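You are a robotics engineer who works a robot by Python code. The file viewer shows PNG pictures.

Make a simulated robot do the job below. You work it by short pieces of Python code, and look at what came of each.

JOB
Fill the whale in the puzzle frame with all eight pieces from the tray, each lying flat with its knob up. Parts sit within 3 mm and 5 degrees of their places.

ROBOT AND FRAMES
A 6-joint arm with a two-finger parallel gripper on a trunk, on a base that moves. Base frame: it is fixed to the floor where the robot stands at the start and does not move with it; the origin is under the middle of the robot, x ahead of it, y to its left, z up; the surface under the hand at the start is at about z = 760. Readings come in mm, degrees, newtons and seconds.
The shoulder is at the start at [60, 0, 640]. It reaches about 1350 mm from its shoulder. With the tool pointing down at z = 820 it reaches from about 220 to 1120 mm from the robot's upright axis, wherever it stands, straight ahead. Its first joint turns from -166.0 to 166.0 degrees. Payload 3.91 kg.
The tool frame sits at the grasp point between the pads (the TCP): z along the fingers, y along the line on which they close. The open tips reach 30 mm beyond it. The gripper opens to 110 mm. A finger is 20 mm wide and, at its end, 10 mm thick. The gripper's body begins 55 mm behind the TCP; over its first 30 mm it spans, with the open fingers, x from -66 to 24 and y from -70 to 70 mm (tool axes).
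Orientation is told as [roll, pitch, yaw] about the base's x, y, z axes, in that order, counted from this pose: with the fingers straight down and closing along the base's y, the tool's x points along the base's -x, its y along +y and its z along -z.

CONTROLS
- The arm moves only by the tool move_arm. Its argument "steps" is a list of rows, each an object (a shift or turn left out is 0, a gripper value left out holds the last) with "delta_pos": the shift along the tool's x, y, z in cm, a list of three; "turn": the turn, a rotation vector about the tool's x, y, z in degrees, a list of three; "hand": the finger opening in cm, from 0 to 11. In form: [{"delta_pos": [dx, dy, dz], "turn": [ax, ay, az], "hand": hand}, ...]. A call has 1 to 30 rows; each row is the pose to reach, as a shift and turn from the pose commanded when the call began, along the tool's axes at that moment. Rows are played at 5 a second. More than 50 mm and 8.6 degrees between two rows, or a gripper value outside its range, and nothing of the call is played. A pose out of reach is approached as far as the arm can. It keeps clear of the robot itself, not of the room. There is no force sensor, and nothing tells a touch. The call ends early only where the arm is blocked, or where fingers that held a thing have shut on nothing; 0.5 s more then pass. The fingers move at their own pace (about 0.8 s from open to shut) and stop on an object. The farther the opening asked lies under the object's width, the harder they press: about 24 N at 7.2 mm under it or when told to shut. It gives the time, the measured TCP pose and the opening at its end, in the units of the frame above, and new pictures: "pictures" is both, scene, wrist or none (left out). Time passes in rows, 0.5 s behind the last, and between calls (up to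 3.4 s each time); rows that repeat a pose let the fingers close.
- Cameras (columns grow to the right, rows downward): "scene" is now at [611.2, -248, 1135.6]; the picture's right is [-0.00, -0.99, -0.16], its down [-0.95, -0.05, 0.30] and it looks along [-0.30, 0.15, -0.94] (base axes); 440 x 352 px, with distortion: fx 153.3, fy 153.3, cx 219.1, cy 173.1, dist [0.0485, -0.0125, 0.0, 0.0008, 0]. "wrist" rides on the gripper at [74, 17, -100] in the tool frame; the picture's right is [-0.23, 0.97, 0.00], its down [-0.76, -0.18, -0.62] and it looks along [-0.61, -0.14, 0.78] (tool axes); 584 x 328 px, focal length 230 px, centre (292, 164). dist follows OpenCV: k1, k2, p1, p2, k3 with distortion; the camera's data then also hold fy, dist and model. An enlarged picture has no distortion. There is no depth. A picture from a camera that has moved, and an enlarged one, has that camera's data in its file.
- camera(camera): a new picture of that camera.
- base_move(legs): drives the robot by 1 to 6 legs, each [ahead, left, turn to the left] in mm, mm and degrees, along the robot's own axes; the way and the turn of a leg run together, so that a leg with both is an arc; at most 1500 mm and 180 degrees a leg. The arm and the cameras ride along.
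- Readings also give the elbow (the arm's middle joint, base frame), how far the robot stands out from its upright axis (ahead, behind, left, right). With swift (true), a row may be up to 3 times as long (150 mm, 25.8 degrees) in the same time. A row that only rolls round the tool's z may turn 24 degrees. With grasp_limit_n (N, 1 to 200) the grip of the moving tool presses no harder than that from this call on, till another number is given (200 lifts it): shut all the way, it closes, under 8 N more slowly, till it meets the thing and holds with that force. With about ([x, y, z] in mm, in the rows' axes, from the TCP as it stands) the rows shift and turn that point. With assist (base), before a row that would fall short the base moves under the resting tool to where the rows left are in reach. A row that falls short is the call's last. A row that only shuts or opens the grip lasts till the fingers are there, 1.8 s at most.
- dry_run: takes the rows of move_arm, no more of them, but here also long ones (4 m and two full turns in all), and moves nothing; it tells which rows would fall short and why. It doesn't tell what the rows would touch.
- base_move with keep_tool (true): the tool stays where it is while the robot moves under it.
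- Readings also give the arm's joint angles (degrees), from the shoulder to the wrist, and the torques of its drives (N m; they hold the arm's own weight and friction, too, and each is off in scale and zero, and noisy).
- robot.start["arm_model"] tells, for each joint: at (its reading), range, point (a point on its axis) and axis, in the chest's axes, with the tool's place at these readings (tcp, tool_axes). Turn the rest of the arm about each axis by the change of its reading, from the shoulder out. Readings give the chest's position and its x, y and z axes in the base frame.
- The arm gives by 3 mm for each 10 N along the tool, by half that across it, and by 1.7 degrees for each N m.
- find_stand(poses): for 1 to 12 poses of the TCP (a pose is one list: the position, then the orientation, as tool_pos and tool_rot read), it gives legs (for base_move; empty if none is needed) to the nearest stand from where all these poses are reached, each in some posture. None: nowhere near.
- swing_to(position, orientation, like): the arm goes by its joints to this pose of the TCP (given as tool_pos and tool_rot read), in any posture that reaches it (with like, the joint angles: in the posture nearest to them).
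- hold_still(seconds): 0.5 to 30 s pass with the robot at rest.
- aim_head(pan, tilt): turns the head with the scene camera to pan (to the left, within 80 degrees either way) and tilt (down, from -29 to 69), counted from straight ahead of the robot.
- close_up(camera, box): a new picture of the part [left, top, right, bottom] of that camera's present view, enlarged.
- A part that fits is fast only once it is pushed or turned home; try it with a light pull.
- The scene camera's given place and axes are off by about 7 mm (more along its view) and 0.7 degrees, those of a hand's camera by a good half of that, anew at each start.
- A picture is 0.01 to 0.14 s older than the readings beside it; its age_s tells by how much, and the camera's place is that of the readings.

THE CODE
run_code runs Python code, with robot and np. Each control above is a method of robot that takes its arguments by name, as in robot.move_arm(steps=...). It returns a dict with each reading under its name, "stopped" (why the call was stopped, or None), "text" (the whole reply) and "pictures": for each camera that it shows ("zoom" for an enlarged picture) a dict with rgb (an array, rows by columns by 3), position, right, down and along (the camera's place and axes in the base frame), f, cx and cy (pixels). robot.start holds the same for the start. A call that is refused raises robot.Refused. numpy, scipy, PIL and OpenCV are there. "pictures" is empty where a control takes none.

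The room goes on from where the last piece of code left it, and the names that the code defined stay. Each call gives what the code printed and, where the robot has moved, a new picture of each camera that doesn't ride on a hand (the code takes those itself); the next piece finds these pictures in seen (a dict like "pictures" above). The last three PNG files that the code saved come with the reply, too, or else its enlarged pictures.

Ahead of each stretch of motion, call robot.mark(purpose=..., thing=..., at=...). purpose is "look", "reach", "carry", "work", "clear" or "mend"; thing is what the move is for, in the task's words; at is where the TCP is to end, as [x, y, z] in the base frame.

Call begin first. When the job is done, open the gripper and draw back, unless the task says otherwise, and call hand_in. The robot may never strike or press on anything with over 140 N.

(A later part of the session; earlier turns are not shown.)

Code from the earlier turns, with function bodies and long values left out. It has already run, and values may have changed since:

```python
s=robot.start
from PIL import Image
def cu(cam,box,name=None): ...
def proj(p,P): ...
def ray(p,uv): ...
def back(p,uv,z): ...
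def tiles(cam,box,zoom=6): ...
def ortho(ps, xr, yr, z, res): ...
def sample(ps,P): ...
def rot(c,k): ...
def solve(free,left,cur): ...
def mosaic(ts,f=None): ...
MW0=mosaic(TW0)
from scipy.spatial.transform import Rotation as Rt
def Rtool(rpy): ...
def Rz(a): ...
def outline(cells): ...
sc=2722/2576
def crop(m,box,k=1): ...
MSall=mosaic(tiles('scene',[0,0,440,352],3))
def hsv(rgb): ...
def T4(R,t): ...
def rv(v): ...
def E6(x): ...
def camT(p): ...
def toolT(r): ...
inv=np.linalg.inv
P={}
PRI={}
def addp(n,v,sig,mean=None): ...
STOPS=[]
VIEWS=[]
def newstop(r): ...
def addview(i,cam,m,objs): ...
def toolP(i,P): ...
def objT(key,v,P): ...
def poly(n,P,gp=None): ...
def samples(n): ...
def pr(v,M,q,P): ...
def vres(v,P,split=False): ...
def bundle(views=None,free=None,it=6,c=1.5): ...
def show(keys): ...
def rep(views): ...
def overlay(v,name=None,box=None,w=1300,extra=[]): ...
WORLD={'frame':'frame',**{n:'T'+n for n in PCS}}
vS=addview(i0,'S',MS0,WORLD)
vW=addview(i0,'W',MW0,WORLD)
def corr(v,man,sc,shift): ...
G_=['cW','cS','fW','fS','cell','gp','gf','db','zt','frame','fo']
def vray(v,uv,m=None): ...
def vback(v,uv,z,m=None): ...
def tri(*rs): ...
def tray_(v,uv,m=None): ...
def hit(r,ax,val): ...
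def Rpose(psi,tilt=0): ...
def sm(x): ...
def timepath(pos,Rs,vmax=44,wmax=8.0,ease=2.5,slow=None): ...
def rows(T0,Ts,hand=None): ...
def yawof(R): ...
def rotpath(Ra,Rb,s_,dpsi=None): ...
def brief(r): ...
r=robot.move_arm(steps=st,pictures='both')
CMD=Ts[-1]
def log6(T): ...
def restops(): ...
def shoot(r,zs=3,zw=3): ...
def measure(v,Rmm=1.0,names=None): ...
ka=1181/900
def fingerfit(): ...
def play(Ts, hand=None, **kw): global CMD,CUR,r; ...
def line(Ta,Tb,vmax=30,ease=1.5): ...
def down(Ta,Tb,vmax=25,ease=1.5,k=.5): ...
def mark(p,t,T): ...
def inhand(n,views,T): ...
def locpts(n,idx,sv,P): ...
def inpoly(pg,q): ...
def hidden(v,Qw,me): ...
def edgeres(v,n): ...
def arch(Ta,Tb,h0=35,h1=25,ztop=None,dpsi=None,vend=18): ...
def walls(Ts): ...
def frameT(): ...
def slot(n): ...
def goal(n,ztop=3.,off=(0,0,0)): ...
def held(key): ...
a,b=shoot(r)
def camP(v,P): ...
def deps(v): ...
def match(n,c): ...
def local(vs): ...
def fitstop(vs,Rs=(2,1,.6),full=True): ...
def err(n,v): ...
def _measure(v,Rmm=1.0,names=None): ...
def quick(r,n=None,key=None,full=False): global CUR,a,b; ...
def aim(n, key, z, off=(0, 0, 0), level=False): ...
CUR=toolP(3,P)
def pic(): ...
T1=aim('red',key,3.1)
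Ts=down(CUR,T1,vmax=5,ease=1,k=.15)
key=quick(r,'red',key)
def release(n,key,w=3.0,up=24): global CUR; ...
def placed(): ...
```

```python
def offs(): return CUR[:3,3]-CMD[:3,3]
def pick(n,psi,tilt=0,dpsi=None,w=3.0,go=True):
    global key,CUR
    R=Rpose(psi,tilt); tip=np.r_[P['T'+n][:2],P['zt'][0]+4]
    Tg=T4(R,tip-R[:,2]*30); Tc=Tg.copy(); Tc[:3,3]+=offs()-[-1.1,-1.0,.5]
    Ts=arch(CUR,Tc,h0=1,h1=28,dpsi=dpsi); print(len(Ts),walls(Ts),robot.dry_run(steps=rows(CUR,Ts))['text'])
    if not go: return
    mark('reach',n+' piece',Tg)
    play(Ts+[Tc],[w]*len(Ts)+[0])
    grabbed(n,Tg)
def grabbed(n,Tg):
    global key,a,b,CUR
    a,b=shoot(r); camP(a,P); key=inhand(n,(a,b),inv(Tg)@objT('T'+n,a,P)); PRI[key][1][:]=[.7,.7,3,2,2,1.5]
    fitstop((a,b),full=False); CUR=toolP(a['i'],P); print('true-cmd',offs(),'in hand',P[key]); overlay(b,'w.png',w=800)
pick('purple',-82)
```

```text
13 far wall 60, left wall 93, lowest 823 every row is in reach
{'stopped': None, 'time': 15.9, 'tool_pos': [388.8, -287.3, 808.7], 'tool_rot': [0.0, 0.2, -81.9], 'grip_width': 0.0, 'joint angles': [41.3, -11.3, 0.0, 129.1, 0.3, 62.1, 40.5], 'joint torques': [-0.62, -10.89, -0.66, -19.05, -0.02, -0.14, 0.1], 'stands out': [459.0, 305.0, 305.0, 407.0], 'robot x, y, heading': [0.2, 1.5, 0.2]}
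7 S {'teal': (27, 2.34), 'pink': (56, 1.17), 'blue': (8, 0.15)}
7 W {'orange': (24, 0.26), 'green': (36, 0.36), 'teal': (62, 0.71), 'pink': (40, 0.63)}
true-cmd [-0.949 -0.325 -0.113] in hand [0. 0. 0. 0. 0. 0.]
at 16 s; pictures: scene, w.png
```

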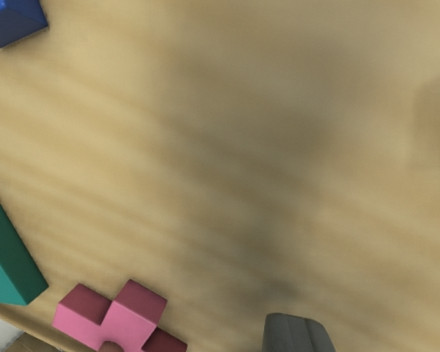

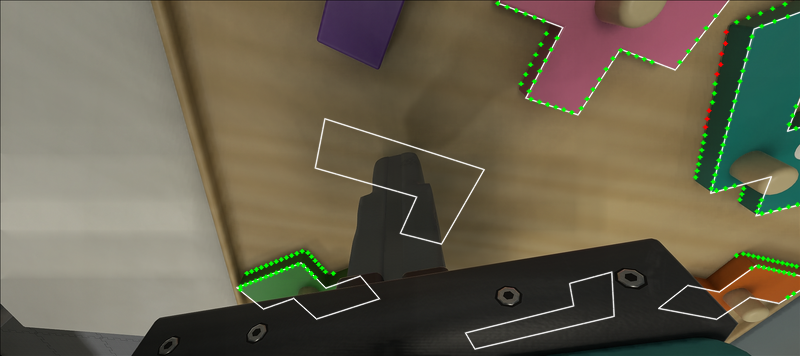

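```python
print(r['text'])
Image.fromarray(b['m']['rgb']).resize((1378,613),Image.LANCZOS).save('b.png')
Image.fromarray(a['m']['rgb']).resize((900,719),Image.LANCZOS).save('a.png')
Tg=T4(Rpose(-82),[*P['Tpurple'][:2],P['zt'][0]+34])
for T in arch(toolP(6,P),Tg,h0=1,h1=28): print(T[:3,3])
for uv in [(317,40),(379,69)]: print(vback(b,np.array(uv)*2067/800,P['zt'][0]))
```

```text
time: 15.9
tool_pos: [388.8, -287.3, 808.7]
tool_rot: [0.0, 0.2, -81.9]
grip_width: 0.0
joint angles: [41.3, -11.3, 0.0, 129.1, 0.3, 62.1, 40.5]
joint torques: [-0.62, -10.89, -0.66, -19.05, -0.02, -0.14, 0.1]
elbow: [6.5, 49.8, 1229.9]
joints allow a turn about the tool's z of: [130.0, -210.0]
robot x, y, heading: [0.2, 1.5, 0.2]
stands out: [459.0, 305.0, 305.0, 407.0]
chest position: [60.6, -0.8, 640.1]
chest axes: [[1.0, 0.0, -0.0017], [0.0001, 1.0, 0.0007], [0.0017, -0.0007, 1.0]]
head pan, tilt: [9.1, 17.6]
[647.351  34.642 848.18 ]
[632.494  16.122 864.573]
[604.793 -18.407 869.097]
[576.681 -53.45  869.098]
[547.279 -90.101 869.098]
[ 518.741 -125.674  869.098]
[ 490.203 -161.247  869.098]
[ 461.665 -196.82   869.098]
[ 433.127 -232.393  869.098]
[ 404.923 -267.55   864.351]
[ 388.487 -288.038  838.968]
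[ 388.459 -288.072  815.726]
[ 388.459 -288.072  809.395]
[ 362.795 -230.463  775.395]
[ 384.445 -242.406  775.395]
at 16 s; pictures: b.png, a.png
```

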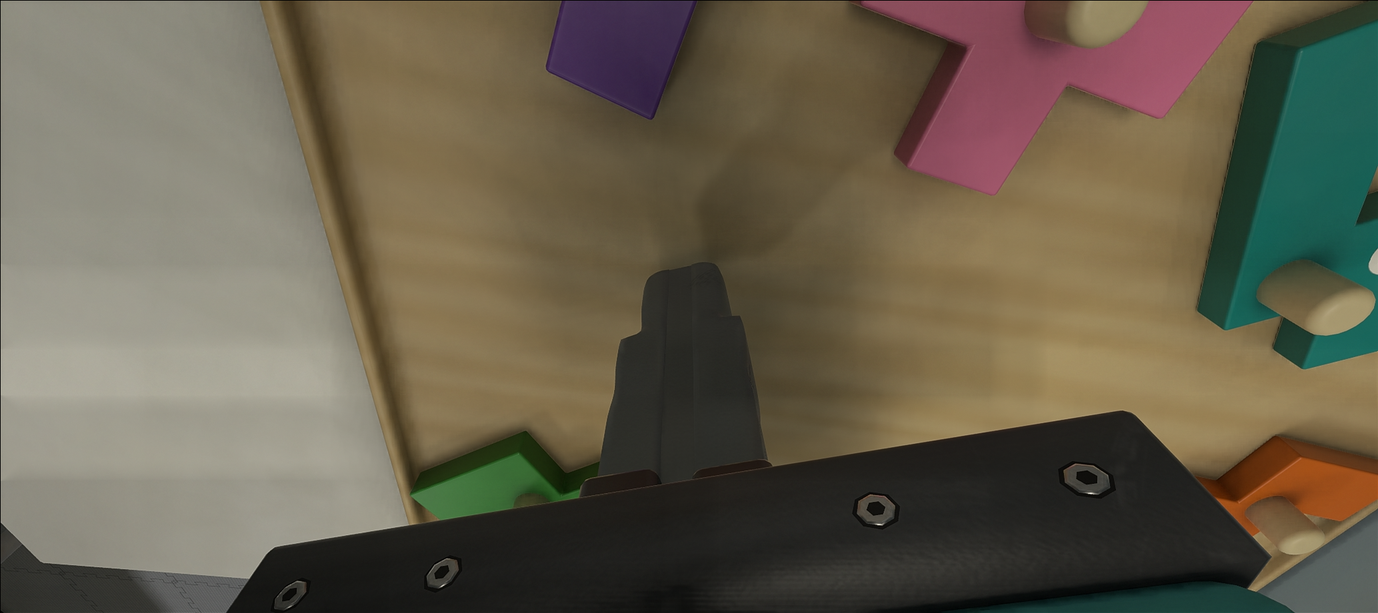

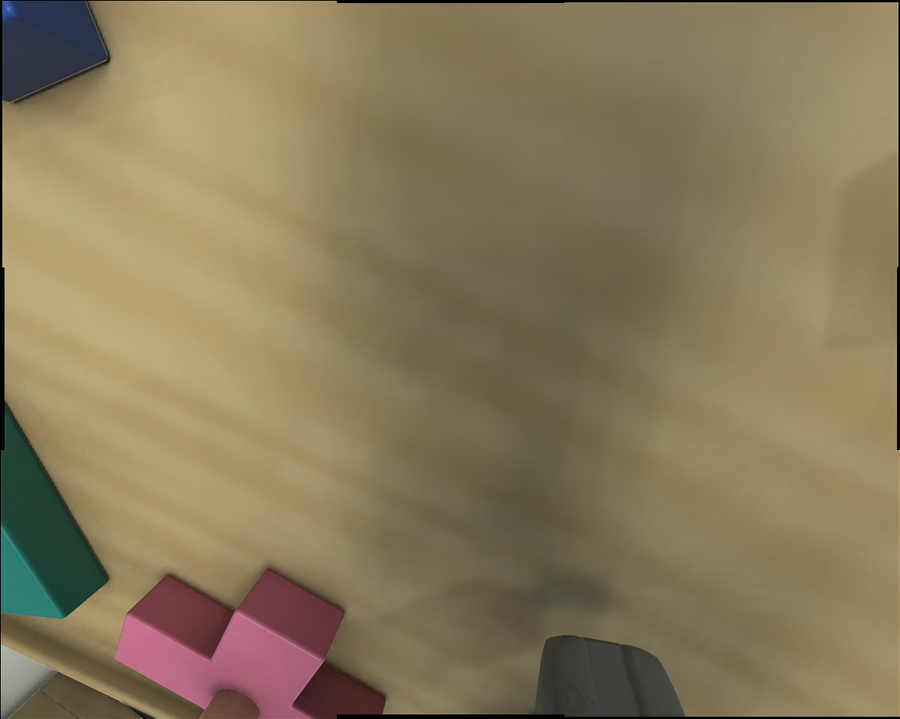

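```python
def moved(n,x):
    k='T'+n+'_old%d'%len(STOPS); P[k]=P['T'+n].copy(); PRI[k]=PRI['T'+n]
    for v in VIEWS:
        if v['objs'][n]=='T'+n: v['objs'][n]=k
    addp('T'+n,x,[10,10,10])
moved('purple',[369.5,-189.7,-118.7])
for v in (a,b): v['objs']['purple']='Tpurple'
T1=T4(Rpose(-82),[369.5,-189.7,840])
u=np.linspace(0,1,601)[:,None]; A_=CUR[:3,3]; B_=T1[:3,3]; C_=np.r_[A_[:2],845]; D_=np.r_[A_[:2]*.8+B_[:2]*.2,845]
pos=(1-u)**3*A_+3*u*(1-u)**2*C_+3*u*u*(1-u)*D_+u**3*B_
Ts=timepath(pos,rotpath(CUR[:3,:3],T1[:3,:3],u[:,0]),vmax=28,ease=2); print([T[:3,3].round() for T in Ts])
mark('mend','purple piece',T1)
play(Ts,4.0)
a,b=shoot(r); camP(a,P); overlay(b,'b.png',w=1100);
```

```text
[array([ 389., -287.,  815.]), array([ 387., -282.,  832.]), array([ 383., -260.,  841.]), array([ 379., -237.,  842.]), array([ 374., -213.,  841.]), array([ 371., -195.,  840.]), array([ 370., -190.,  840.])]
{'stopped': None, 'time': 17.7, 'tool_pos': [369.3, -190.2, 841.3], 'tool_rot': [-0.1, -0.4, -81.8], 'grip_width': 40.0, 'joint angles': [31.4, -20.4, 0.0, 132.6, -0.3, 67.4, 50.6], 'joint torques': [-0.59, -3.25, -0.72, -19.21, -0.04, -0.08, 0.07], 'stands out': [437.0, 305.0, 305.0, 309.0], 'robot x, y, heading': [0.2, 1.5, 0.2]}
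at 18 s; pictures: scene, b.png
```

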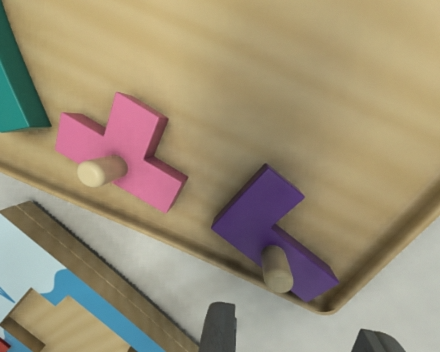

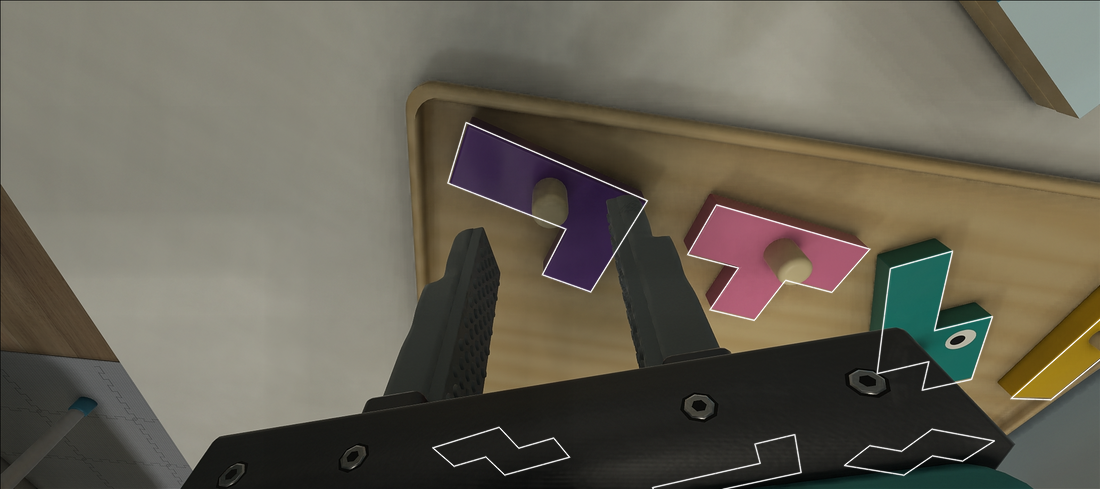

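```python
for R_ in (2,1,.6):
    for v in VIEWS[-4:]: measure(v,R_)
    bundle(VIEWS[-4:],['p7','p8','h7','h8','Tpurple'],c=1.5*max(1,R_)**2)
bundle(it=4)
for v in VIEWS[-4:]: measure(v,.6)
bundle(it=4); rep(VIEWS[:2]+VIEWS[-4:]); show(G_+['Tpurple','Tpink','Tteal','p7','p8','h7','h8'])
CUR=toolP(8,P); print(offs(),(inv(CUR)@objT('Tpurple',a,P))[:3,3],fingerfit())
for n in ('purple','pink','teal'):
    for v in VIEWS[-4:]:
        if n in v['obs']: edgeres(v,n)
def ring(c,z,r_=7): t=np.linspace(0,2*np.pi,24)[:-1]; return np.c_[c[0]+r_*np.cos(t),c[1]+r_*np.sin(t),0*t+z]
overlay(a,'a.png',box=(100,200,1000,880),w=1100,extra=[ring(P['T'+n],P['zt'][0]+z,r_) for n in('pink','purple') for z,r_ in((0,7),(20,5))]);
```

```text
0 S {'frame': (304, 0.27), 'yellow': (60, 1.25), 'orange': (78, 0.56), 'green': (67, 0.3), 'teal': (71, 0.36), 'pink': (67, 1.23), 'blue': (104, 0.48), 'purple': (87, 0.38), 'red': (85, 0.16)}
0 W {'frame': (199, 0.16), 'yellow': (80, 0.52), 'orange': (87, 0.18), 'teal': (78, 0.2), 'pink': (13, 5.68), 'blue': (76, 0.36)}
7 S {'teal': (27, 0.72), 'pink': (56, 0.57), 'blue': (8, 0.18)}
7 W {'orange': (24, 0.17), 'green': (36, 0.29), 'teal': (61, 0.64), 'pink': (41, 0.77), 'purple': (15, 0.47)}
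8 S {'frame': (84, 0.23), 'teal': (34, 1.43), 'pink': (82, 0.54), 'purple': (76, 0.39), 'red': (6, 1.45)}
8 W {'frame': (6, 0.59), 'yellow': (28, 0.69), 'teal': (41, 0.34), 'pink': (85, 0.23), 'purple': (64, 0.39)}
cW [-0.2   0.24  0.23  0.48  1.68 -0.74] +- [0.04 0.03 0.04 0.17 0.17 0.22]
cS [-0.17  0.05 -0.06 -1.6  -2.16 18.3 ] +- [0.12 0.12 0.06 0.23 0.23 0.29]
fW [-0.002  0.    -0.001] +- [0.001 0.    0.001]
fS [-0.001  0.002 -0.001] +- [0.001 0.    0.001]
cell [26.02] +- [0.01]
gp [0.35] +- [0.01]
gf [0.31] +- [0.01]
db [ 1.34  0.66 12.4 ] +- [0.07 0.02 0.06]
zt [775.57] +- [0.23]
frame [ 568.978   -1.013 -128.44   779.524] +- [0.167 0.162 0.034 0.232]
fo [143.104 104.052] +- [0.08  0.058]
Tpurple [ 369.48 -190.63 -119.16] +- [0.17 0.17 0.06]
Tpink [ 469.78 -227.67 -111.52] +- [0.14 0.14 0.04]
Tteal [ 554.16 -300.11  -73.57] +- [0.15 0.15 0.04]
p7 [-0.03 -0.01 -0.   -0.4   0.05 -0.21] +- [0.03 0.04 0.03 0.19 0.19 0.12]
p8 [-0.05 -0.06  0.04  0.31 -0.28 -0.06] +- [0.03 0.03 0.03 0.17 0.16 0.11]
h7 [-0.05  0.02 -0.07  0.01  0.04 -0.04] +- [0.12 0.12 0.05 0.05 0.05 0.04]
h8 [-0.05 -0.   -0.02  0.05  0.04 -0.01] +- [0.12 0.12 0.04 0.05 0.05 0.04]
[-1.2   -0.444  1.125] [-0.317  0.084 65.67 ] (array([-0.318, -0.027, 29.725,  9.625,  0.915]), np.float64(0.30269466120413324))
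7 W purple 0,-1@-0.5 sil -0.03(3); 1,0@1.5 sil -0.02(6); 0,1@1.5 sil -0.05(6)
8 S purple 0,-1@1.5 sil 0.03(6); 1,0@0.5 cr 0.11(12); 0,-1@-0.5 sil -0.02(6); 0,1@1.5 cr -0.13(12); -1,0@0.5 sil 0.04(11); 1,0@0.5 bot 0.01(11); 1,0@1.5 bot 0.07(6); 0,1@1.5 bot 0.14(12)
8 W purple 0,-1@1.5 sil 0.02(6); 1,0@0.5 sil 0.00(8); 0,-1@-0.5 cr -0.17(6); 1,0@1.5 sil 0.04(6); 0,1@1.5 sil -0.07(4); -1,0@0.5 cr -0.34(14); 0,-1@-0.5 bot 0.11(4); -1,0@0.5 bot 0.03(16)
7 S pink 1,0@0.5 cr -0.12(7); 0,-1@0.5 sil 0.01(6); 1,0@1.5 cr -0.23(6); 0,1@0.5 sil 0.10(6); 0,1@1.5 sil 0.08(6); -1,0@0.5 sil 0.08(7); 1,0@0.5 bot 0.73(12); 1,0@1.5 bot 0.70(6)
7 W pink 0,-1@0.5 cr 0.14(6); 1,0@1.5 sil -0.02(6); 0,1@0.5 sil -0.11(6); 0,1@1.5 sil -0.04(6); 1,0@0.5 bot 0.02(11); 0,-1@0.5 bot -0.09(6)
8 S pink 0,-1@1.5 cr -0.07(6); 1,0@0.5 cr 0.09(12); 0,-1@0.5 cr 0.11(6); 1,0@1.5 cr 0.03(6); 0,1@0.5 sil 0.05(6); 0,1@1.5 sil 0.14(6); -1,0@0.5 sil 0.11(12); 0,-1@1.5 bot 0.02(6); 1,0@0.5 bot -0.08(10); 0,-1@0.5 bot 0.49(6); 1,0@1.5 bot -0.01(6)
8 W pink 0,-1@1.5 cr 0.11(6); 1,0@0.5 sil -0.04(9); 0,-1@0.5 cr 0.19(6); 1,0@1.5 sil 0.03(6); 0,1@0.5 sil -0.12(5); 0,1@1.5 sil -0.09(6); -1,0@0.5 cr 0.04(18); 0,-1@1.5 bot -0.02(6); 0,-1@0.5 bot -0.02(5); -1,0@0.5 bot -0.01(18)
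7 S teal 0,-1@0.5 cr -0.23(7); -1,0@2.5 sil 0.13(6); 0,-1@0.5 bot 0.12(14)
7 W teal 0,-1@0.5 cr 0.09(18); 1,0@0.5 sil -0.03(3); 0,-1@-0.5 cr 0.30(3); 1,0@1.5 sil -0.03(4); -1,0@0.5 cr 0.14(1); 0,1@0.5 sil 0.20(3); -1,0@2.5 cr 0.11(3); 0,-1@0.5 bot -0.23(18); 0,-1@-0.5 bot -0.22(3); -1,0@2.5 bot -0.01(5)
8 S teal 0,-1@0.5 cr -0.18(8); -1,0@2.5 cr 0.34(4); 0,-1@0.5 bot 0.22(16); -1,0@2.5 bot 0.05(6)
8 W teal 0,-1@0.5 cr 0.09(6); 0,1@1.5 sil 0.03(3); -1,0@0.5 cr 0.12(2); 0,1@0.5 sil 0.10(7); -1,0@2.5 cr 0.13(6); 0,-1@0.5 bot -0.06(9); -1,0@0.5 bot -0.03(2); -1,0@2.5 bot -0.03(6)
at 18 s; pictures: a.png
```

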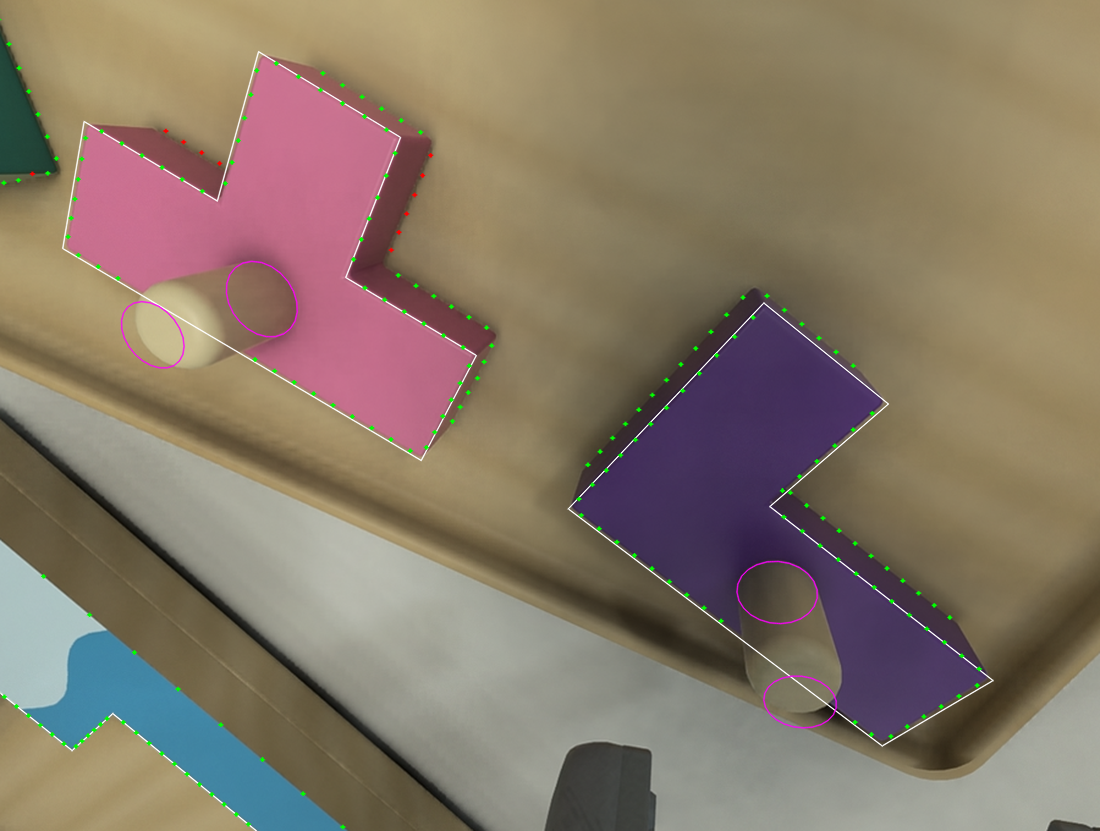

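```python
addp('db',[.9,.75,12],[.005,.2,.005]); addp('cell',26,.005)
for v in VIEWS[:2]: v['obs'].pop('pink',None)
bundle(it=3); CUR=toolP(8,P); show(['gp','zt','frame','Tpurple'])
def graspT(n,psi,tilt=0,h=4):
    R=Rpose(psi,tilt); tip=np.r_[P['T'+n][:2],P['zt'][0]+h]
    return T4(R,tip-R[:,2]*30)
def grip(n,Tg,w=2.6,purpose='reach'):
    Ts=down(CUR,Tg,vmax=14,ease=1.5,k=.4); print(len(Ts),walls(Ts))
    mark(purpose,n+' piece',Tg)
    play(Ts+[Tg,Tg],[w]*(len(Ts)+1)+[0],grasp_limit_n=15)
    grabbed(n,Tg)
grip('purple',graspT('purple',-82),purpose='mend')
```

```text
gp [0.4] +- [0.01]
zt [775.57] +- [0.23]
frame [ 568.983   -1.111 -128.443  779.689] +- [0.167 0.138 0.034 0.23 ]
Tpurple [ 369.56 -190.64 -119.15] +- [0.14 0.17 0.06]
4 far wall 275, left wall 378, lowest 825
{'stopped': None, 'time': 19.9, 'tool_pos': [370.7, -189.4, 809.6], 'tool_rot': [-0.3, 0.4, -81.9], 'grip_width': 12.7, 'joint angles': [31.5, -18.8, 0.0, 135.1, 0.1, 63.9, 50.3], 'joint torques': [0.06, -4.08, -0.5, -19.0, 0.0, -0.07, 0.09], 'stands out': [441.0, 305.0, 305.0, 310.0], 'robot x, y, heading': [0.2, 1.5, 0.2]}
9 S {'frame': (6, 0.17), 'pink': (67, 0.39), 'purple': (57, 0.51)}
9 W {'teal': (19, 0.32), 'pink': (59, 0.34), 'purple': (49, 0.43)}
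true-cmd [-0.11   0.724  0.144] in hand [ 0.079  0.085 -0.33   0.561  0.464  1.189]
at 20 s; pictures: scene, w.png
```

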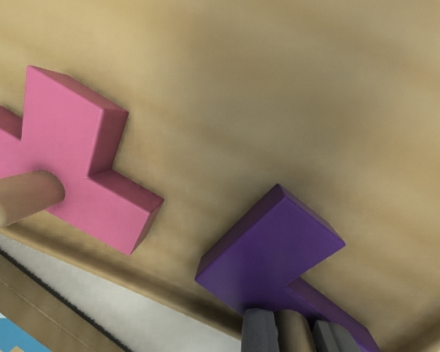

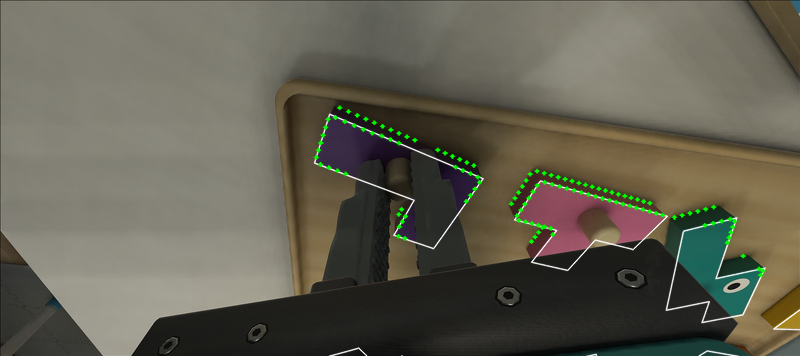

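```python
def carry(n,z=18,dpsi=None,off=(0,0,0)):
    global key
    Th=goal(n,z,off)@inv(held(key)); Tc=Th.copy(); Tc[:3,3]+=offs()-[-.6,.8,0]
    Ts=arch(CUR,Tc,h0=32,h1=16,dpsi=dpsi,vend=10); txt=robot.dry_run(steps=rows(CUR,Ts))['text']
    print(len(Ts),walls(Ts),Th[:3,3],yawof(Th),txt); assert 'every row' in txt
    mark('carry',n+' piece',goal(n)@inv(held(key)))
    play(Ts); key=quick(r,n,key); overlay(b,'w.png',w=900)
carry('purple',17,dpsi=170)
```

```text
25 far wall 191, left wall 188, lowest 828 [489.888 -38.696 829.499] 89.03221654976153 every row is in reach
{'stopped': None, 'time': 25.4, 'tool_pos': [490.5, -40.0, 831.5], 'tool_rot': [-0.4, 0.1, 88.6], 'grip_width': 12.7, 'joint angles': [5.2, -12.7, 0.0, 128.0, 0.0, 64.2, -93.9], 'joint torques': [-1.22, -10.81, -0.61, -18.82, 0.1, -0.11, 0.16], 'stands out': [547.0, 305.0, 305.0, 305.0], 'robot x, y, heading': [0.2, 1.5, 0.2]}
10 S {'frame': (51, 0.32), 'purple': (55, 0.68)}
10 W {'frame': (144, 0.2), 'purple': (47, 0.62), 'red': (45, 0.34)}
true-cmd [ 0.394 -0.223  0.314] [-0.135 -0.211  0.035] p [-0.025  0.038 -0.119 -0.198  0.11   0.262]
slip [-0.063  0.061  0.05  -0.211 -0.101  0.264]
purple in frame axes: du 0.35 dv 1.69 top z 17.58 | tilt 0.37 0.01 yaw -0.18
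at 25 s; pictures: scene, w.png
```

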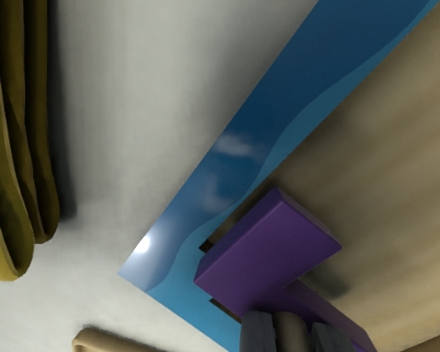

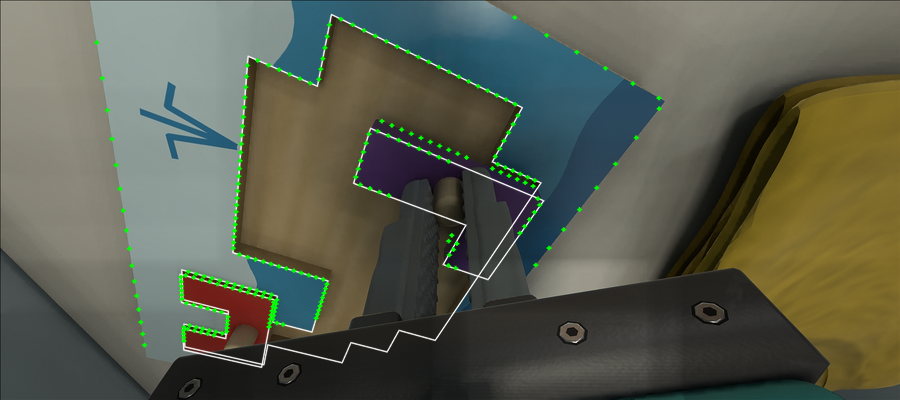

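```python
def step(n,z,off=(0,0,0),vmax=3,k=.5,level=False):
    global key
    T1=aim(n,key,z,off,level); Ts=down(CUR,T1,vmax=vmax,ease=1,k=k)
    play(Ts); key=quick(r,n,key); pic()
bundle(it=3); CUR=toolP(a['i'],P); err('purple',a)
step('purple',13)
```

```text
purple in frame axes: du 0.32 dv 1.70 top z 17.55 | tilt 0.33 0.00 yaw -0.20
{'stopped': None, 'time': 26.2, 'tool_pos': [487.7, -37.0, 825.8], 'tool_rot': [-0.4, 0.1, 88.6], 'grip_width': 12.7, 'joint angles': [5.0, -12.8, 0.0, 128.5, 0.0, 63.8, -93.7], 'joint torques': [-0.68, -9.97, -0.65, -18.83, 0.2, -0.11, 0.04], 'stands out': [545.0, 305.0, 305.0, 305.0], 'robot x, y, heading': [0.2, 1.5, 0.2]}
11 S {'frame': (35, 0.4), 'purple': (57, 0.78)}
11 W {'frame': (135, 0.18), 'purple': (50, 0.53), 'red': (41, 0.36)}
true-cmd [-0.804 -0.436  0.726] [-0.153 -0.206 -0.241] p [-0.008  0.053 -0.066  0.867 -0.33  -0.141]
slip [ 0.098  0.05   0.042  0.035 -0.019 -0.048]
purple in frame axes: du 0.85 dv -0.90 top z 13.11 | tilt 0.22 -0.06 yaw -0.20
at 26 s; pictures: scene, w.png
```

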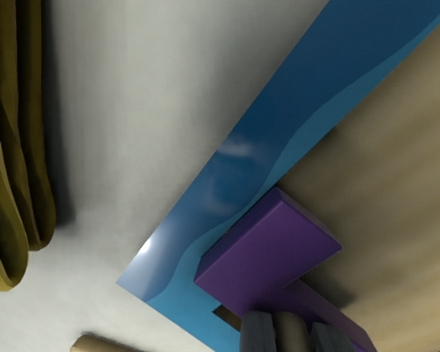

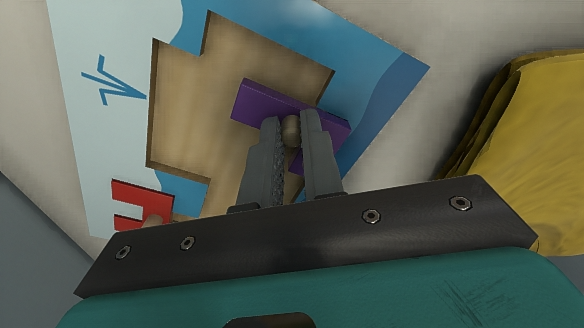

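```python
AM=s['arm_model']; JJ=[0,1,3,4,5,6]
chp=np.mean([S_['r']['chest position'] for S_ in STOPS],0); cha=np.mean([S_['r']['chest axes'] for S_ in STOPS],0).T
u_,_,vt=np.linalg.svd(cha); CH=T4(u_@vt,chp)
u_,_,vt=np.linalg.svd(np.array(AM['tool_axes']).T); TT=T4(u_@vt,AM['tcp'])
def FK(q):
    T=CH.copy()
    for j,x in zip(JJ,q):
        ax=np.array(AM['axis'][j]); R=rv(ax/np.linalg.norm(ax)*(x-AM['at'][j])); p=np.array(AM['point'][j]); T=T@T4(R,p-R@p)
    return T@TT
def dif(T,T0): return np.r_[T[:3,3]-T0[:3,3],Rt.from_matrix(T[:3,:3]@T0[:3,:3].T).as_rotvec(degrees=True)]
def JAC(q): T=FK(q); return np.array([dif(FK(q+np.eye(6)[j]*1e-3),T)/1e-3 for j in range(6)]).T
prev=None
for i,S_ in enumerate(STOPS[1:],1):
    q=np.array(S_['r']['joint angles'])[JJ]; J=JAC(q)
    e=np.linalg.solve(J,dif(toolP(i,P),S_['cmd']))
    dq=np.linalg.solve(J,dif(S_['cmd'],prev)) if prev is not None and np.linalg.norm(dif(S_['cmd'],prev))<60 else None
    print(i,'err',np.round(e,2),'cmd step',None if dq is None else np.round(dq,2),'tq',np.array(S_['r']['joint torques'])[JJ]); prev=S_['cmd']
print(np.round(J,2))
```

```text
1 err [ 0.14 -0.03 -0.05 -0.1   0.07 -0.03] cmd step None tq [ -0.92  -3.45 -19.76   0.13  -0.02   0.16]
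2 err [-0.05 -0.2  -0.02 -0.31 -0.01  0.24] cmd step [-0.54  2.09  3.16 -0.06 -5.28  0.58] tq [  0.01  -4.04 -18.96   0.11  -0.08   0.09]
3 err [-0.03 -0.02 -0.    0.02  0.03  0.02] cmd step None tq [ -0.06 -25.63 -19.02  -0.09  -0.07   0.09]
4 err [-0.03  0.01 -0.03  0.02  0.06 -0.11] cmd step [ 0.04  0.06  0.27  0.   -0.33  0.07] tq [ -0.51 -25.38 -18.78   0.    -0.17   0.07]
5 err [-0.02 -0.   -0.05  0.02  0.09 -0.29] cmd step [-0.    0.34  0.7   0.   -1.05  0.16] tq [ -0.62 -25.85 -18.88  -0.09  -0.15   0.11]
6 err [-0.02  0.05 -0.02 -0.    0.05  0.22] cmd step [ 0.   -0.79 -1.76 -0.01  2.55  0.01] tq [ -0.48 -25.78 -19.41   0.    -0.01   0.09]
7 err [ 0.15 -0.02 -0.03  0.2   0.14 -0.17] cmd step None tq [ -0.62 -10.89 -19.05  -0.02  -0.14   0.1 ]
8 err [ 0.02 -0.23  0.   -0.22 -0.05  0.06] cmd step None tq [ -0.59  -3.25 -19.21  -0.04  -0.08   0.07]
9 err [-0.14 -0.03 -0.02 -0.07  0.12 -0.05] cmd step [ 0.28  1.57  2.44  0.36 -3.71 -0.31] tq [  0.06  -4.08 -19.     0.    -0.07   0.09]
10 err [-0.03 -0.07 -0.01 -0.14 -0.16  0.1 ] cmd step None tq [ -1.22 -10.81 -18.82   0.1   -0.11   0.16]
11 err [ 0.   -0.19  0.08 -0.15 -0.11  0.31] cmd step [-0.16  0.05  0.47  0.   -0.52 -0.03] tq [ -0.68  -9.97 -18.83   0.2   -0.11   0.04]
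[[-0.65  3.26 -6.97  0.28 -3.56 -0.  ]
 [-7.45 -0.29  0.6   3.2   0.31  0.  ]
 [ 0.   -7.48 -8.99 -0.   -0.03 -0.  ]
 [ 0.    0.09  0.09  0.9   0.09  0.01]
 [-0.    1.    1.   -0.08  1.   -0.  ]
 [-1.   -0.   -0.   -0.43 -0.   -1.  ]]
at 26 s; pictures: none, as the robot has not moved
```

```python
def insert(n,z=3.3,off=(0,0,0)):
    global key
    T1=aim(n,key,z,off); T0=T1.copy(); T0[2,3]=CUR[2,3]-.2; T2=T1.copy(); T2[2,3]=CUR[2,3]-2.0; T3=T1.copy(); T3[2,3]=(T2[2,3]+T1[2,3])/2-.5
    play([T0,T2,T3,T1]); key=quick(r,n,key); pic()
insert('purple',3.5,(-.3,.3,0))
```

```text
{'stopped': None, 'time': 27.3, 'tool_pos': [491.6, -36.9, 815.8], 'tool_rot': [-0.3, 0.2, 89.3], 'grip_width': 12.7, 'joint angles': [4.9, -12.1, 0.0, 129.1, 0.0, 62.6, -94.1], 'joint torques': [-0.11, -10.24, -0.88, -18.69, 0.22, -0.04, 0.07], 'stands out': [547.0, 305.0, 305.0, 305.0], 'robot x, y, heading': [0.2, 1.5, 0.2]}
12 S {'frame': (46, 0.35), 'purple': (48, 0.58)}
12 W {'frame': (134, 0.19), 'purple': (45, 0.28), 'red': (29, 0.32)}
true-cmd [-0.208  0.038  0.465] [-0.156 -0.169  0.066] p [ 0.016  0.008  0.025  0.589  0.385 -0.06 ]
slip [ 0.015 -0.259  0.12  -0.03   0.05  -0.117]
purple in frame axes: du -1.01 dv 0.37 top z 3.12 | tilt 0.18 0.17 yaw 0.43
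at 27 s; pictures: scene, w.png
```

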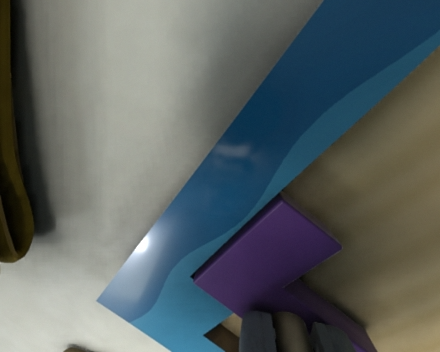

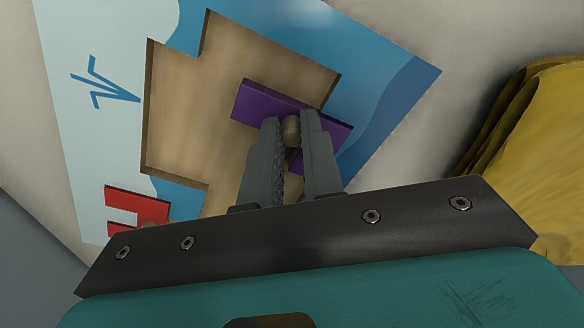

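```python
def part(T1,g):
    d=dif(T1,CUR); return T4(rv(d[3:]*g)@CUR[:3,:3],CUR[:3,3]+d[:3]*[g,g,1])
def slide(n,z=3.2,off=(0,0,0),g=.7):
    global key
    T1=part(aim(n,key,z,off),g); print('asked',dif(T1,CUR)); T0=CUR.copy()
    play([T1]); key=quick(r,n,key); pic(); print('got',dif(CUR,T0))
slide('purple',3.15,(0,-.1,0))
```

```text
asked [-0.725 -0.349  0.028  0.     0.    -0.299]
{'stopped': None, 'time': 27.9, 'tool_pos': [490.0, -38.0, 815.7], 'tool_rot': [-0.4, 0.1, 88.7], 'grip_width': 12.7, 'joint angles': [5.1, -12.2, 0.0, 129.2, 0.0, 62.6, -93.8], 'joint torques': [0.11, -9.41, -0.59, -17.27, -0.08, 0.03, 0.08], 'stands out': [546.0, 305.0, 305.0, 305.0], 'robot x, y, heading': [0.2, 1.5, 0.2]}
13 S {'frame': (46, 0.35), 'purple': (48, 0.42)}
13 W {'frame': (133, 0.14), 'purple': (45, 0.26), 'red': (28, 0.3)}
true-cmd [-0.616 -0.383  0.402] [-0.115 -0.127 -0.061] p [-0.019  0.022 -0.088  0.561 -0.009 -0.099]
slip [-0.034 -0.057  0.005 -0.024 -0.013  0.018]
purple in frame axes: du 0.32 dv -0.06 top z 3.10 | tilt 0.16 0.23 yaw 0.01
got [-1.133 -0.771 -0.036  0.041  0.042 -0.426]
at 28 s; pictures: scene, w.png
```

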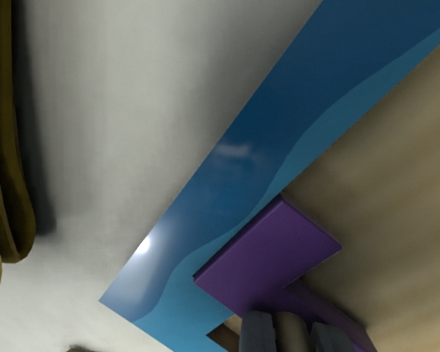

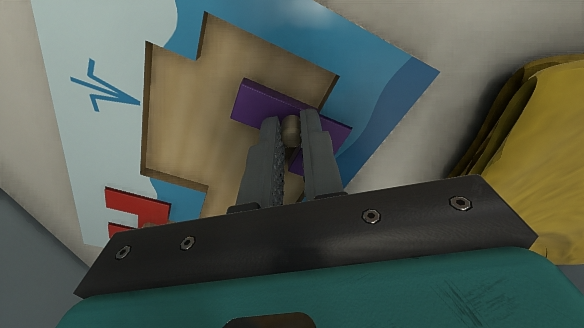

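```python
release('purple',key)
v3=[v for v in VIEWS if v['i']==3]
print('table corner',tri(vray(vW,(2223*sc,741*sc)),vray(vS,(126,26),MSall),vray(v3[0],np.array((123,660))*ka)))
print('table corner R',tri(vray(vW,(240*sc,713*sc)),vray(vS,(1270,299),MSall)),vback(vW,(240*sc,713*sc),760))
def flat(r_): o,d=r_; d=np.r_[d[:2],0]; return np.r_[o[:2],0],d/np.linalg.norm(d)
print('wall corner',tri(flat(vray(vW,(2576*sc,970*sc))),flat(vray(v3[0],np.array((65,718))*ka))))
im=Image.new('RGB',(1200,450)); im.paste(crop(v3[0]['m'],(60,794,260,944),3),(0,0)); im.paste(crop(MW0,(2250,700,2550,925),2),(600,0)); im.point(lambda x:min(255,x*2)).save('a.png')
```

```text
{'stopped': None, 'time': 29.3, 'tool_pos': [489.8, -36.3, 840.7], 'tool_rot': [-0.3, 0.1, 88.7], 'grip_width': 29.7, 'joint angles': [4.8, -13.1, 0.0, 127.3, 0.0, 65.5, -93.5], 'joint torques': [-0.99, -9.53, -0.81, -19.17, 0.02, 0.03, 0.11], 'stands out': [546.0, 305.0, 305.0, 305.0], 'robot x, y, heading': [0.2, 1.5, 0.2]}
14 S {'frame': (66, 0.26), 'purple': (51, 0.57)}
14 W {'frame': (161, 0.18), 'purple': (42, 0.44), 'red': (54, 0.31)}
true-cmd [-0.364  1.5   -0.063] [-0.105 -0.06  -0.151] p [-0.016  0.01   0.003  0.204  0.19   0.357]
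purple [ 0.36  0.06 -0.19]; red [ 0.25 -0.04  0.11]; zp [2.918]
table corner (array([836.86 , 195.322, 759.764]), [0.52, 0.51, 0.12])
table corner R (array([ 645.935, -560.947,  755.828]), [0.09, 0.09]) [ 644.264 -558.14   760.   ]
wall corner (array([848.443, 209.816,   0.   ]), [0.0, 0.0])
at 29 s; pictures: scene, w.png, a.png
```

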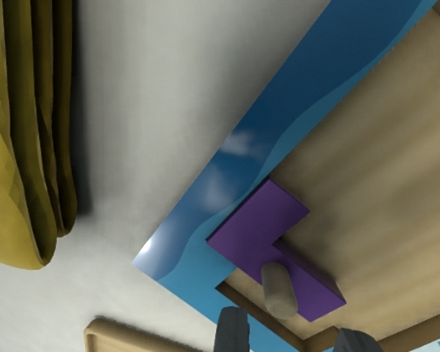

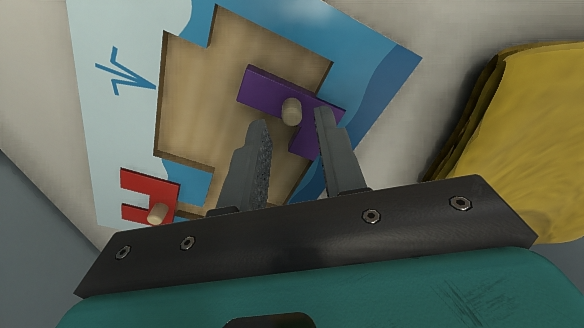

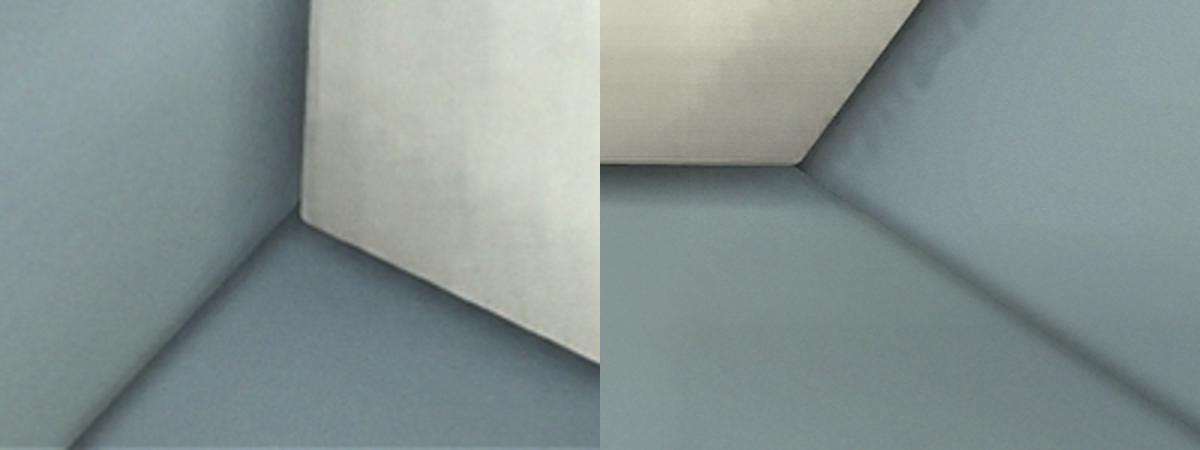

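```python
HP=np.array([(-118,y,z) for y in(-36,36) for z in(-15,-220)]+[(-70,y,z) for y in(-58,58) for z in(-55,-220)]+[(24,y,-55) for y in(-59,59)]+[(100,y,z) for y in(-8,45) for z in(-80,-135)]+[(70*np.cos(t),70*np.sin(t),-180) for t in np.linspace(0,6.28,25)],float)
def walls(Ts):
    Q=np.concatenate([HP@T[:3,:3].T+T[:3,3] for T in Ts]); c=np.array([846.,205])
    return 'far wall %.0f, left wall %.0f, lowest %.0f'%(((c-Q[:,:2])@[.969,-.247]).min(),((c-Q[:,:2])@[.247,.969]).min(),Q[:,2].min())
def reach(n,psi,tilt=0,h=4,dpsi=None,w=3.0):
    global Tg
    Tg=graspT(n,psi,tilt,h); Tc=Tg.copy(); Tc[2,3]+=26; Tc[:3,3]+=offs()-[-.7,-.4,.5]
    Ts=arch(CUR,Tc,h0=1,h1=3,dpsi=dpsi,vend=10,ztop=max(CUR[2,3],Tc[2,3])+22); txt=robot.dry_run(steps=rows(CUR,Ts))['text']
    print(len(Ts),walls(Ts),txt); assert 'every row' in txt
    mark('reach',n+' piece',Tg)
    play(Ts,w); moved(n,P['T'+n]); PRI['T'+n][1][:]=[.6,.6,1]
    quick(r,full=True); print('knob in tool',(inv(CUR)@objT('T'+n,a,P))[:3,3],P['T'+n]-PRI['T'+n][0]); overlay(b,'w.png',w=800)
    Tg=graspT(n,psi,tilt,h)
reach('orange',89)
```

```text
13 far wall 14, left wall 200, lowest 850 every row is in reach
{'stopped': None, 'time': 33.1, 'tool_pos': [604.1, -401.0, 836.7], 'tool_rot': [-0.2, -0.1, 89.2], 'grip_width': 29.7, 'joint angles': [36.5, 10.2, 0.0, 102.8, 0.2, 66.8, -125.8], 'joint torques': [-1.09, -33.73, -0.61, -19.35, 0.02, 0.08, 0.14], 'stands out': [673.0, 305.0, 305.0, 502.0], 'robot x, y, heading': [0.2, 1.5, 0.2]}
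15 S {'yellow': (35, 1.64), 'orange': (76, 0.73), 'teal': (40, 0.34), 'blue': (95, 0.71)}
15 W {'yellow': (12, 0.72), 'orange': (67, 0.56), 'teal': (11, 1.3), 'blue': (71, 0.37)}
true-cmd [-0.835  0.599  1.136] [-0.247 -0.172  0.161] p [-0.081  0.197 -0.068  0.237 -0.251 -0.094]
knob in tool [ 0.772  0.081 60.624] [-0.107  0.078  0.115]
at 33 s; pictures: scene, w.png
```

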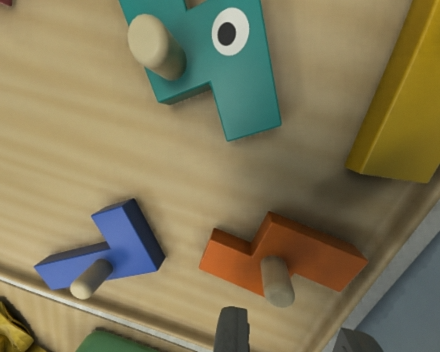

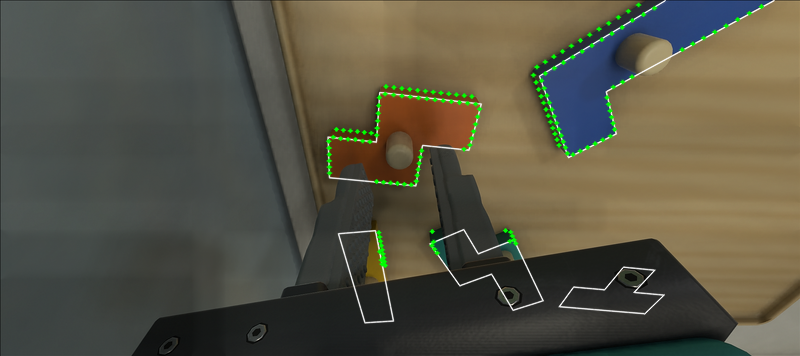

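```python
grip('orange',Tg)
assert 11<r['grip_width']<14.5 and np.abs(P[key]).max()<3
carry('orange',18.5)
```

```text
4 far wall 14, left wall 524, lowest 825
{'stopped': None, 'time': 35.8, 'tool_pos': [604.4, -402.5, 810.0], 'tool_rot': [0.1, -0.4, 88.7], 'grip_width': 12.7, 'joint angles': [36.6, 11.3, 0.0, 104.1, 0.3, 64.6, -125.4], 'joint torques': [-0.95, -33.97, -0.91, -19.2, 0.1, 0.09, 0.14], 'stands out': [676.0, 305.0, 305.0, 504.0], 'robot x, y, heading': [0.2, 1.5, 0.2]}
16 S {'orange': (61, 0.93), 'teal': (33, 0.44), 'blue': (84, 0.98), 'yellow': (9, 1.3)}
16 W {'orange': (53, 0.39), 'blue': (70, 0.14)}
true-cmd [ 0.318 -0.46   1.653] in hand [-0.005  0.098  0.136 -0.695 -0.231 -0.268]
16 far wall 12, left wall 84, lowest 831 [599.081  57.374 832.795] 70.66026043311243 every row is in reach
{'stopped': None, 'time': 40.3, 'tool_pos': [597.8, 57.2, 834.1], 'tool_rot': [0.1, 0.1, 70.8], 'grip_width': 12.7, 'joint angles': [-6.1, -2.1, 0.0, 117.5, -0.1, 64.5, -64.7], 'joint torques': [-0.04, -20.7, -0.86, -18.88, 0.03, -0.14, 0.08], 'stands out': [664.0, 305.0, 305.0, 305.0], 'robot x, y, heading': [0.2, 1.5, 0.2]}
17 S {'frame': (87, 0.37), 'orange': (59, 0.98), 'purple': (11, 0.03), 'red': (8, 1.12)}
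17 W {'frame': (97, 0.26), 'orange': (53, 0.18), 'red': (61, 0.14)}
true-cmd [-1.005 -0.265  1.111] [-0.203  0.025  0.202] p [ 0.027  0.084 -0.03   0.223 -0.582  0.299]
slip [-0.004 -0.116 -0.083  0.046  0.008  0.023]
orange in frame axes: du 1.19 dv 0.41 top z 19.63 | tilt 0.09 -0.21 yaw 0.10
at 40 s; pictures: scene, w.png
```

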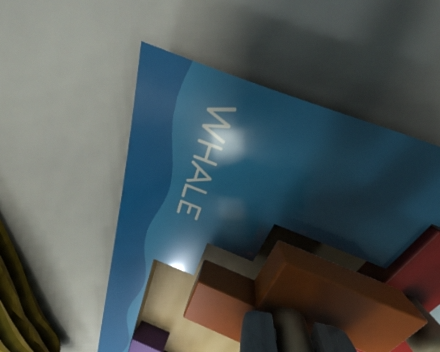

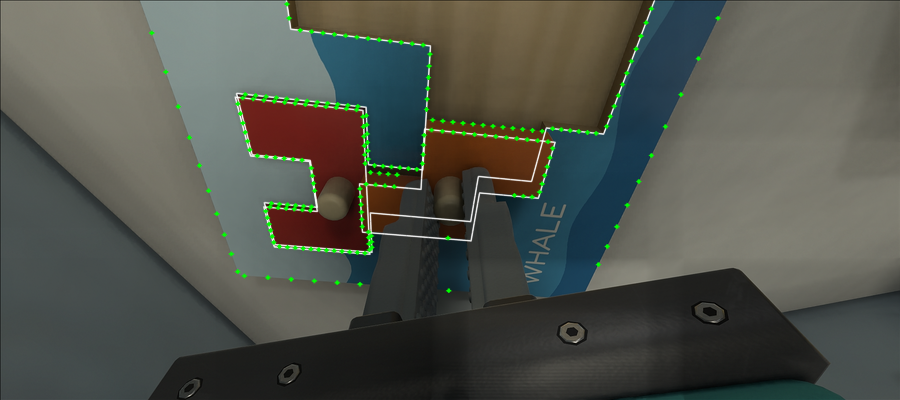

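```python
def step(n,z,off=(0,0,0),g=.6):
    global key
    T1=part(aim(n,key,z,off),g); print('asked',dif(T1,CUR)); T0=CUR.copy()
    play(line(CUR,T1,vmax=4,ease=1)); key=quick(r,n,key); pic(); print('got',dif(CUR,T0))
step('orange',15.7)
```

```text
asked [ 0.256  0.732 -3.932  0.     0.    -0.062]
{'stopped': None, 'time': 41.3, 'tool_pos': [599.0, 58.4, 829.4], 'tool_rot': [0.1, 0.2, 70.8], 'grip_width': 12.7, 'joint angles': [-6.1, -1.9, 0.0, 117.8, -0.2, 64.0, -64.6], 'joint torques': [-0.58, -21.0, -0.55, -18.81, 0.13, -0.15, 0.12], 'stands out': [664.0, 305.0, 305.0, 305.0], 'robot x, y, heading': [0.2, 1.5, 0.2]}
18 S {'frame': (77, 0.37), 'orange': (57, 1.02), 'purple': (4, 0.01), 'red': (5, 1.06)}
18 W {'frame': (96, 0.3), 'orange': (53, 0.15), 'red': (62, 0.14)}
true-cmd [-0.69  -0.416  0.577] [-0.227  0.06   0.258] p [ 0.036  0.044 -0.021  0.652 -0.161  0.196]
slip [ 0.018 -0.055  0.034 -0.025 -0.002 -0.008]
orange in frame axes: du 0.38 dv 0.48 top z 15.16 | tilt 0.10 -0.31 yaw 0.13
got [ 0.571  0.581 -4.466 -0.024  0.036 -0.006]
at 41 s; pictures: scene, w.png
```

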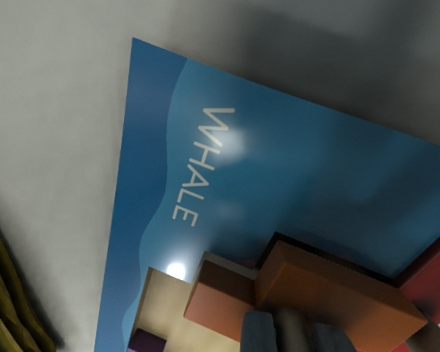

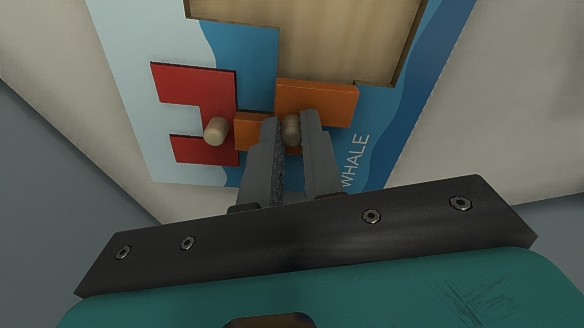

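```python
def enter(n,z=10,off=(0,0,0),g=.8):
    global key
    T1=part(aim(n,key,z,off),g); print('asked',dif(T1,CUR)); T0=CUR.copy(); Ta=T1.copy(); Ta[2,3]=CUR[2,3]-.2; Tb=T1.copy(); Tb[2,3]=CUR[2,3]*.55+T1[2,3]*.45
    play([Ta,Tb,T1]); key=quick(r,n,key); pic(); print('got',dif(CUR,T0))
    e=err(n,a); return e[5]<z+.9 and np.abs(e[:2]).max()<.9
def seat(n,off=(0,0,0),g=.6):
    global key
    T1=part(aim(n,key,3.1,off),g); T0=CUR.copy()
    play(line(CUR,T1,vmax=7,ease=1)); key=quick(r,n,key); pic()
if enter('orange'): seat('orange')
```

```text
asked [-0.103  0.516 -5.158  0.    -0.    -0.105]
{'stopped': None, 'time': 42.5, 'tool_pos': [599.4, 59.2, 824.4], 'tool_rot': [-0.1, 0.2, 70.3], 'grip_width': 12.7, 'joint angles': [-6.2, -1.6, 0.0, 118.0, -0.2, 63.5, -64.0], 'joint torques': [-1.13, -21.95, -0.63, -18.84, 0.07, -0.16, 0.14], 'stands out': [666.0, 305.0, 305.0, 305.0], 'robot x, y, heading': [0.2, 1.5, 0.2]}
19 S {'frame': (76, 0.34), 'orange': (34, 0.78), 'red': (4, 1.15)}
19 W {'frame': (92, 0.31), 'orange': (49, 0.18), 'red': (62, 0.19)}
true-cmd [-0.051 -0.326  0.88 ] [-0.241  0.1   -0.144] p [-0.062  0.085 -0.027  0.717 -0.598  0.012]
slip [ 0.018  0.004 -0.036  0.002 -0.009 -0.015]
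orange in frame axes: du -0.41 dv 0.51 top z 10.29 | tilt 0.09 -0.34 yaw -0.41
got [ 0.536  0.605 -4.855 -0.014  0.039 -0.506]
orange in frame axes: du -0.41 dv 0.51 top z 10.29 | tilt 0.09 -0.34 yaw -0.41
{'stopped': None, 'time': 43.5, 'tool_pos': [599.6, 58.4, 816.3], 'tool_rot': [0.2, 0.2, 70.7], 'grip_width': 12.7, 'joint angles': [-6.2, -1.3, 0.0, 118.5, -0.2, 62.8, -64.4], 'joint torques': [-0.69, -21.82, -0.66, -18.73, 0.29, -0.23, 0.07], 'stands out': [665.0, 305.0, 305.0, 305.0], 'robot x, y, heading': [0.2, 1.5, 0.2]}
20 S {'frame': (66, 0.52), 'orange': (28, 0.62), 'red': (5, 0.96)}
20 W {'frame': (93, 0.26), 'orange': (49, 0.19), 'red': (70, 0.16)}
true-cmd [ 0.379 -0.103  0.841] [-0.245  0.139  0.041] p [ 0.033  0.084 -0.04   0.374 -0.342 -0.689]
slip [ 0.004 -0.003  0.036 -0.015  0.006 -0.003]
orange in frame axes: du -0.64 dv 0.38 top z 3.06 | tilt 0.07 -0.37 yaw 0.06
at 44 s; pictures: scene, w.png
```

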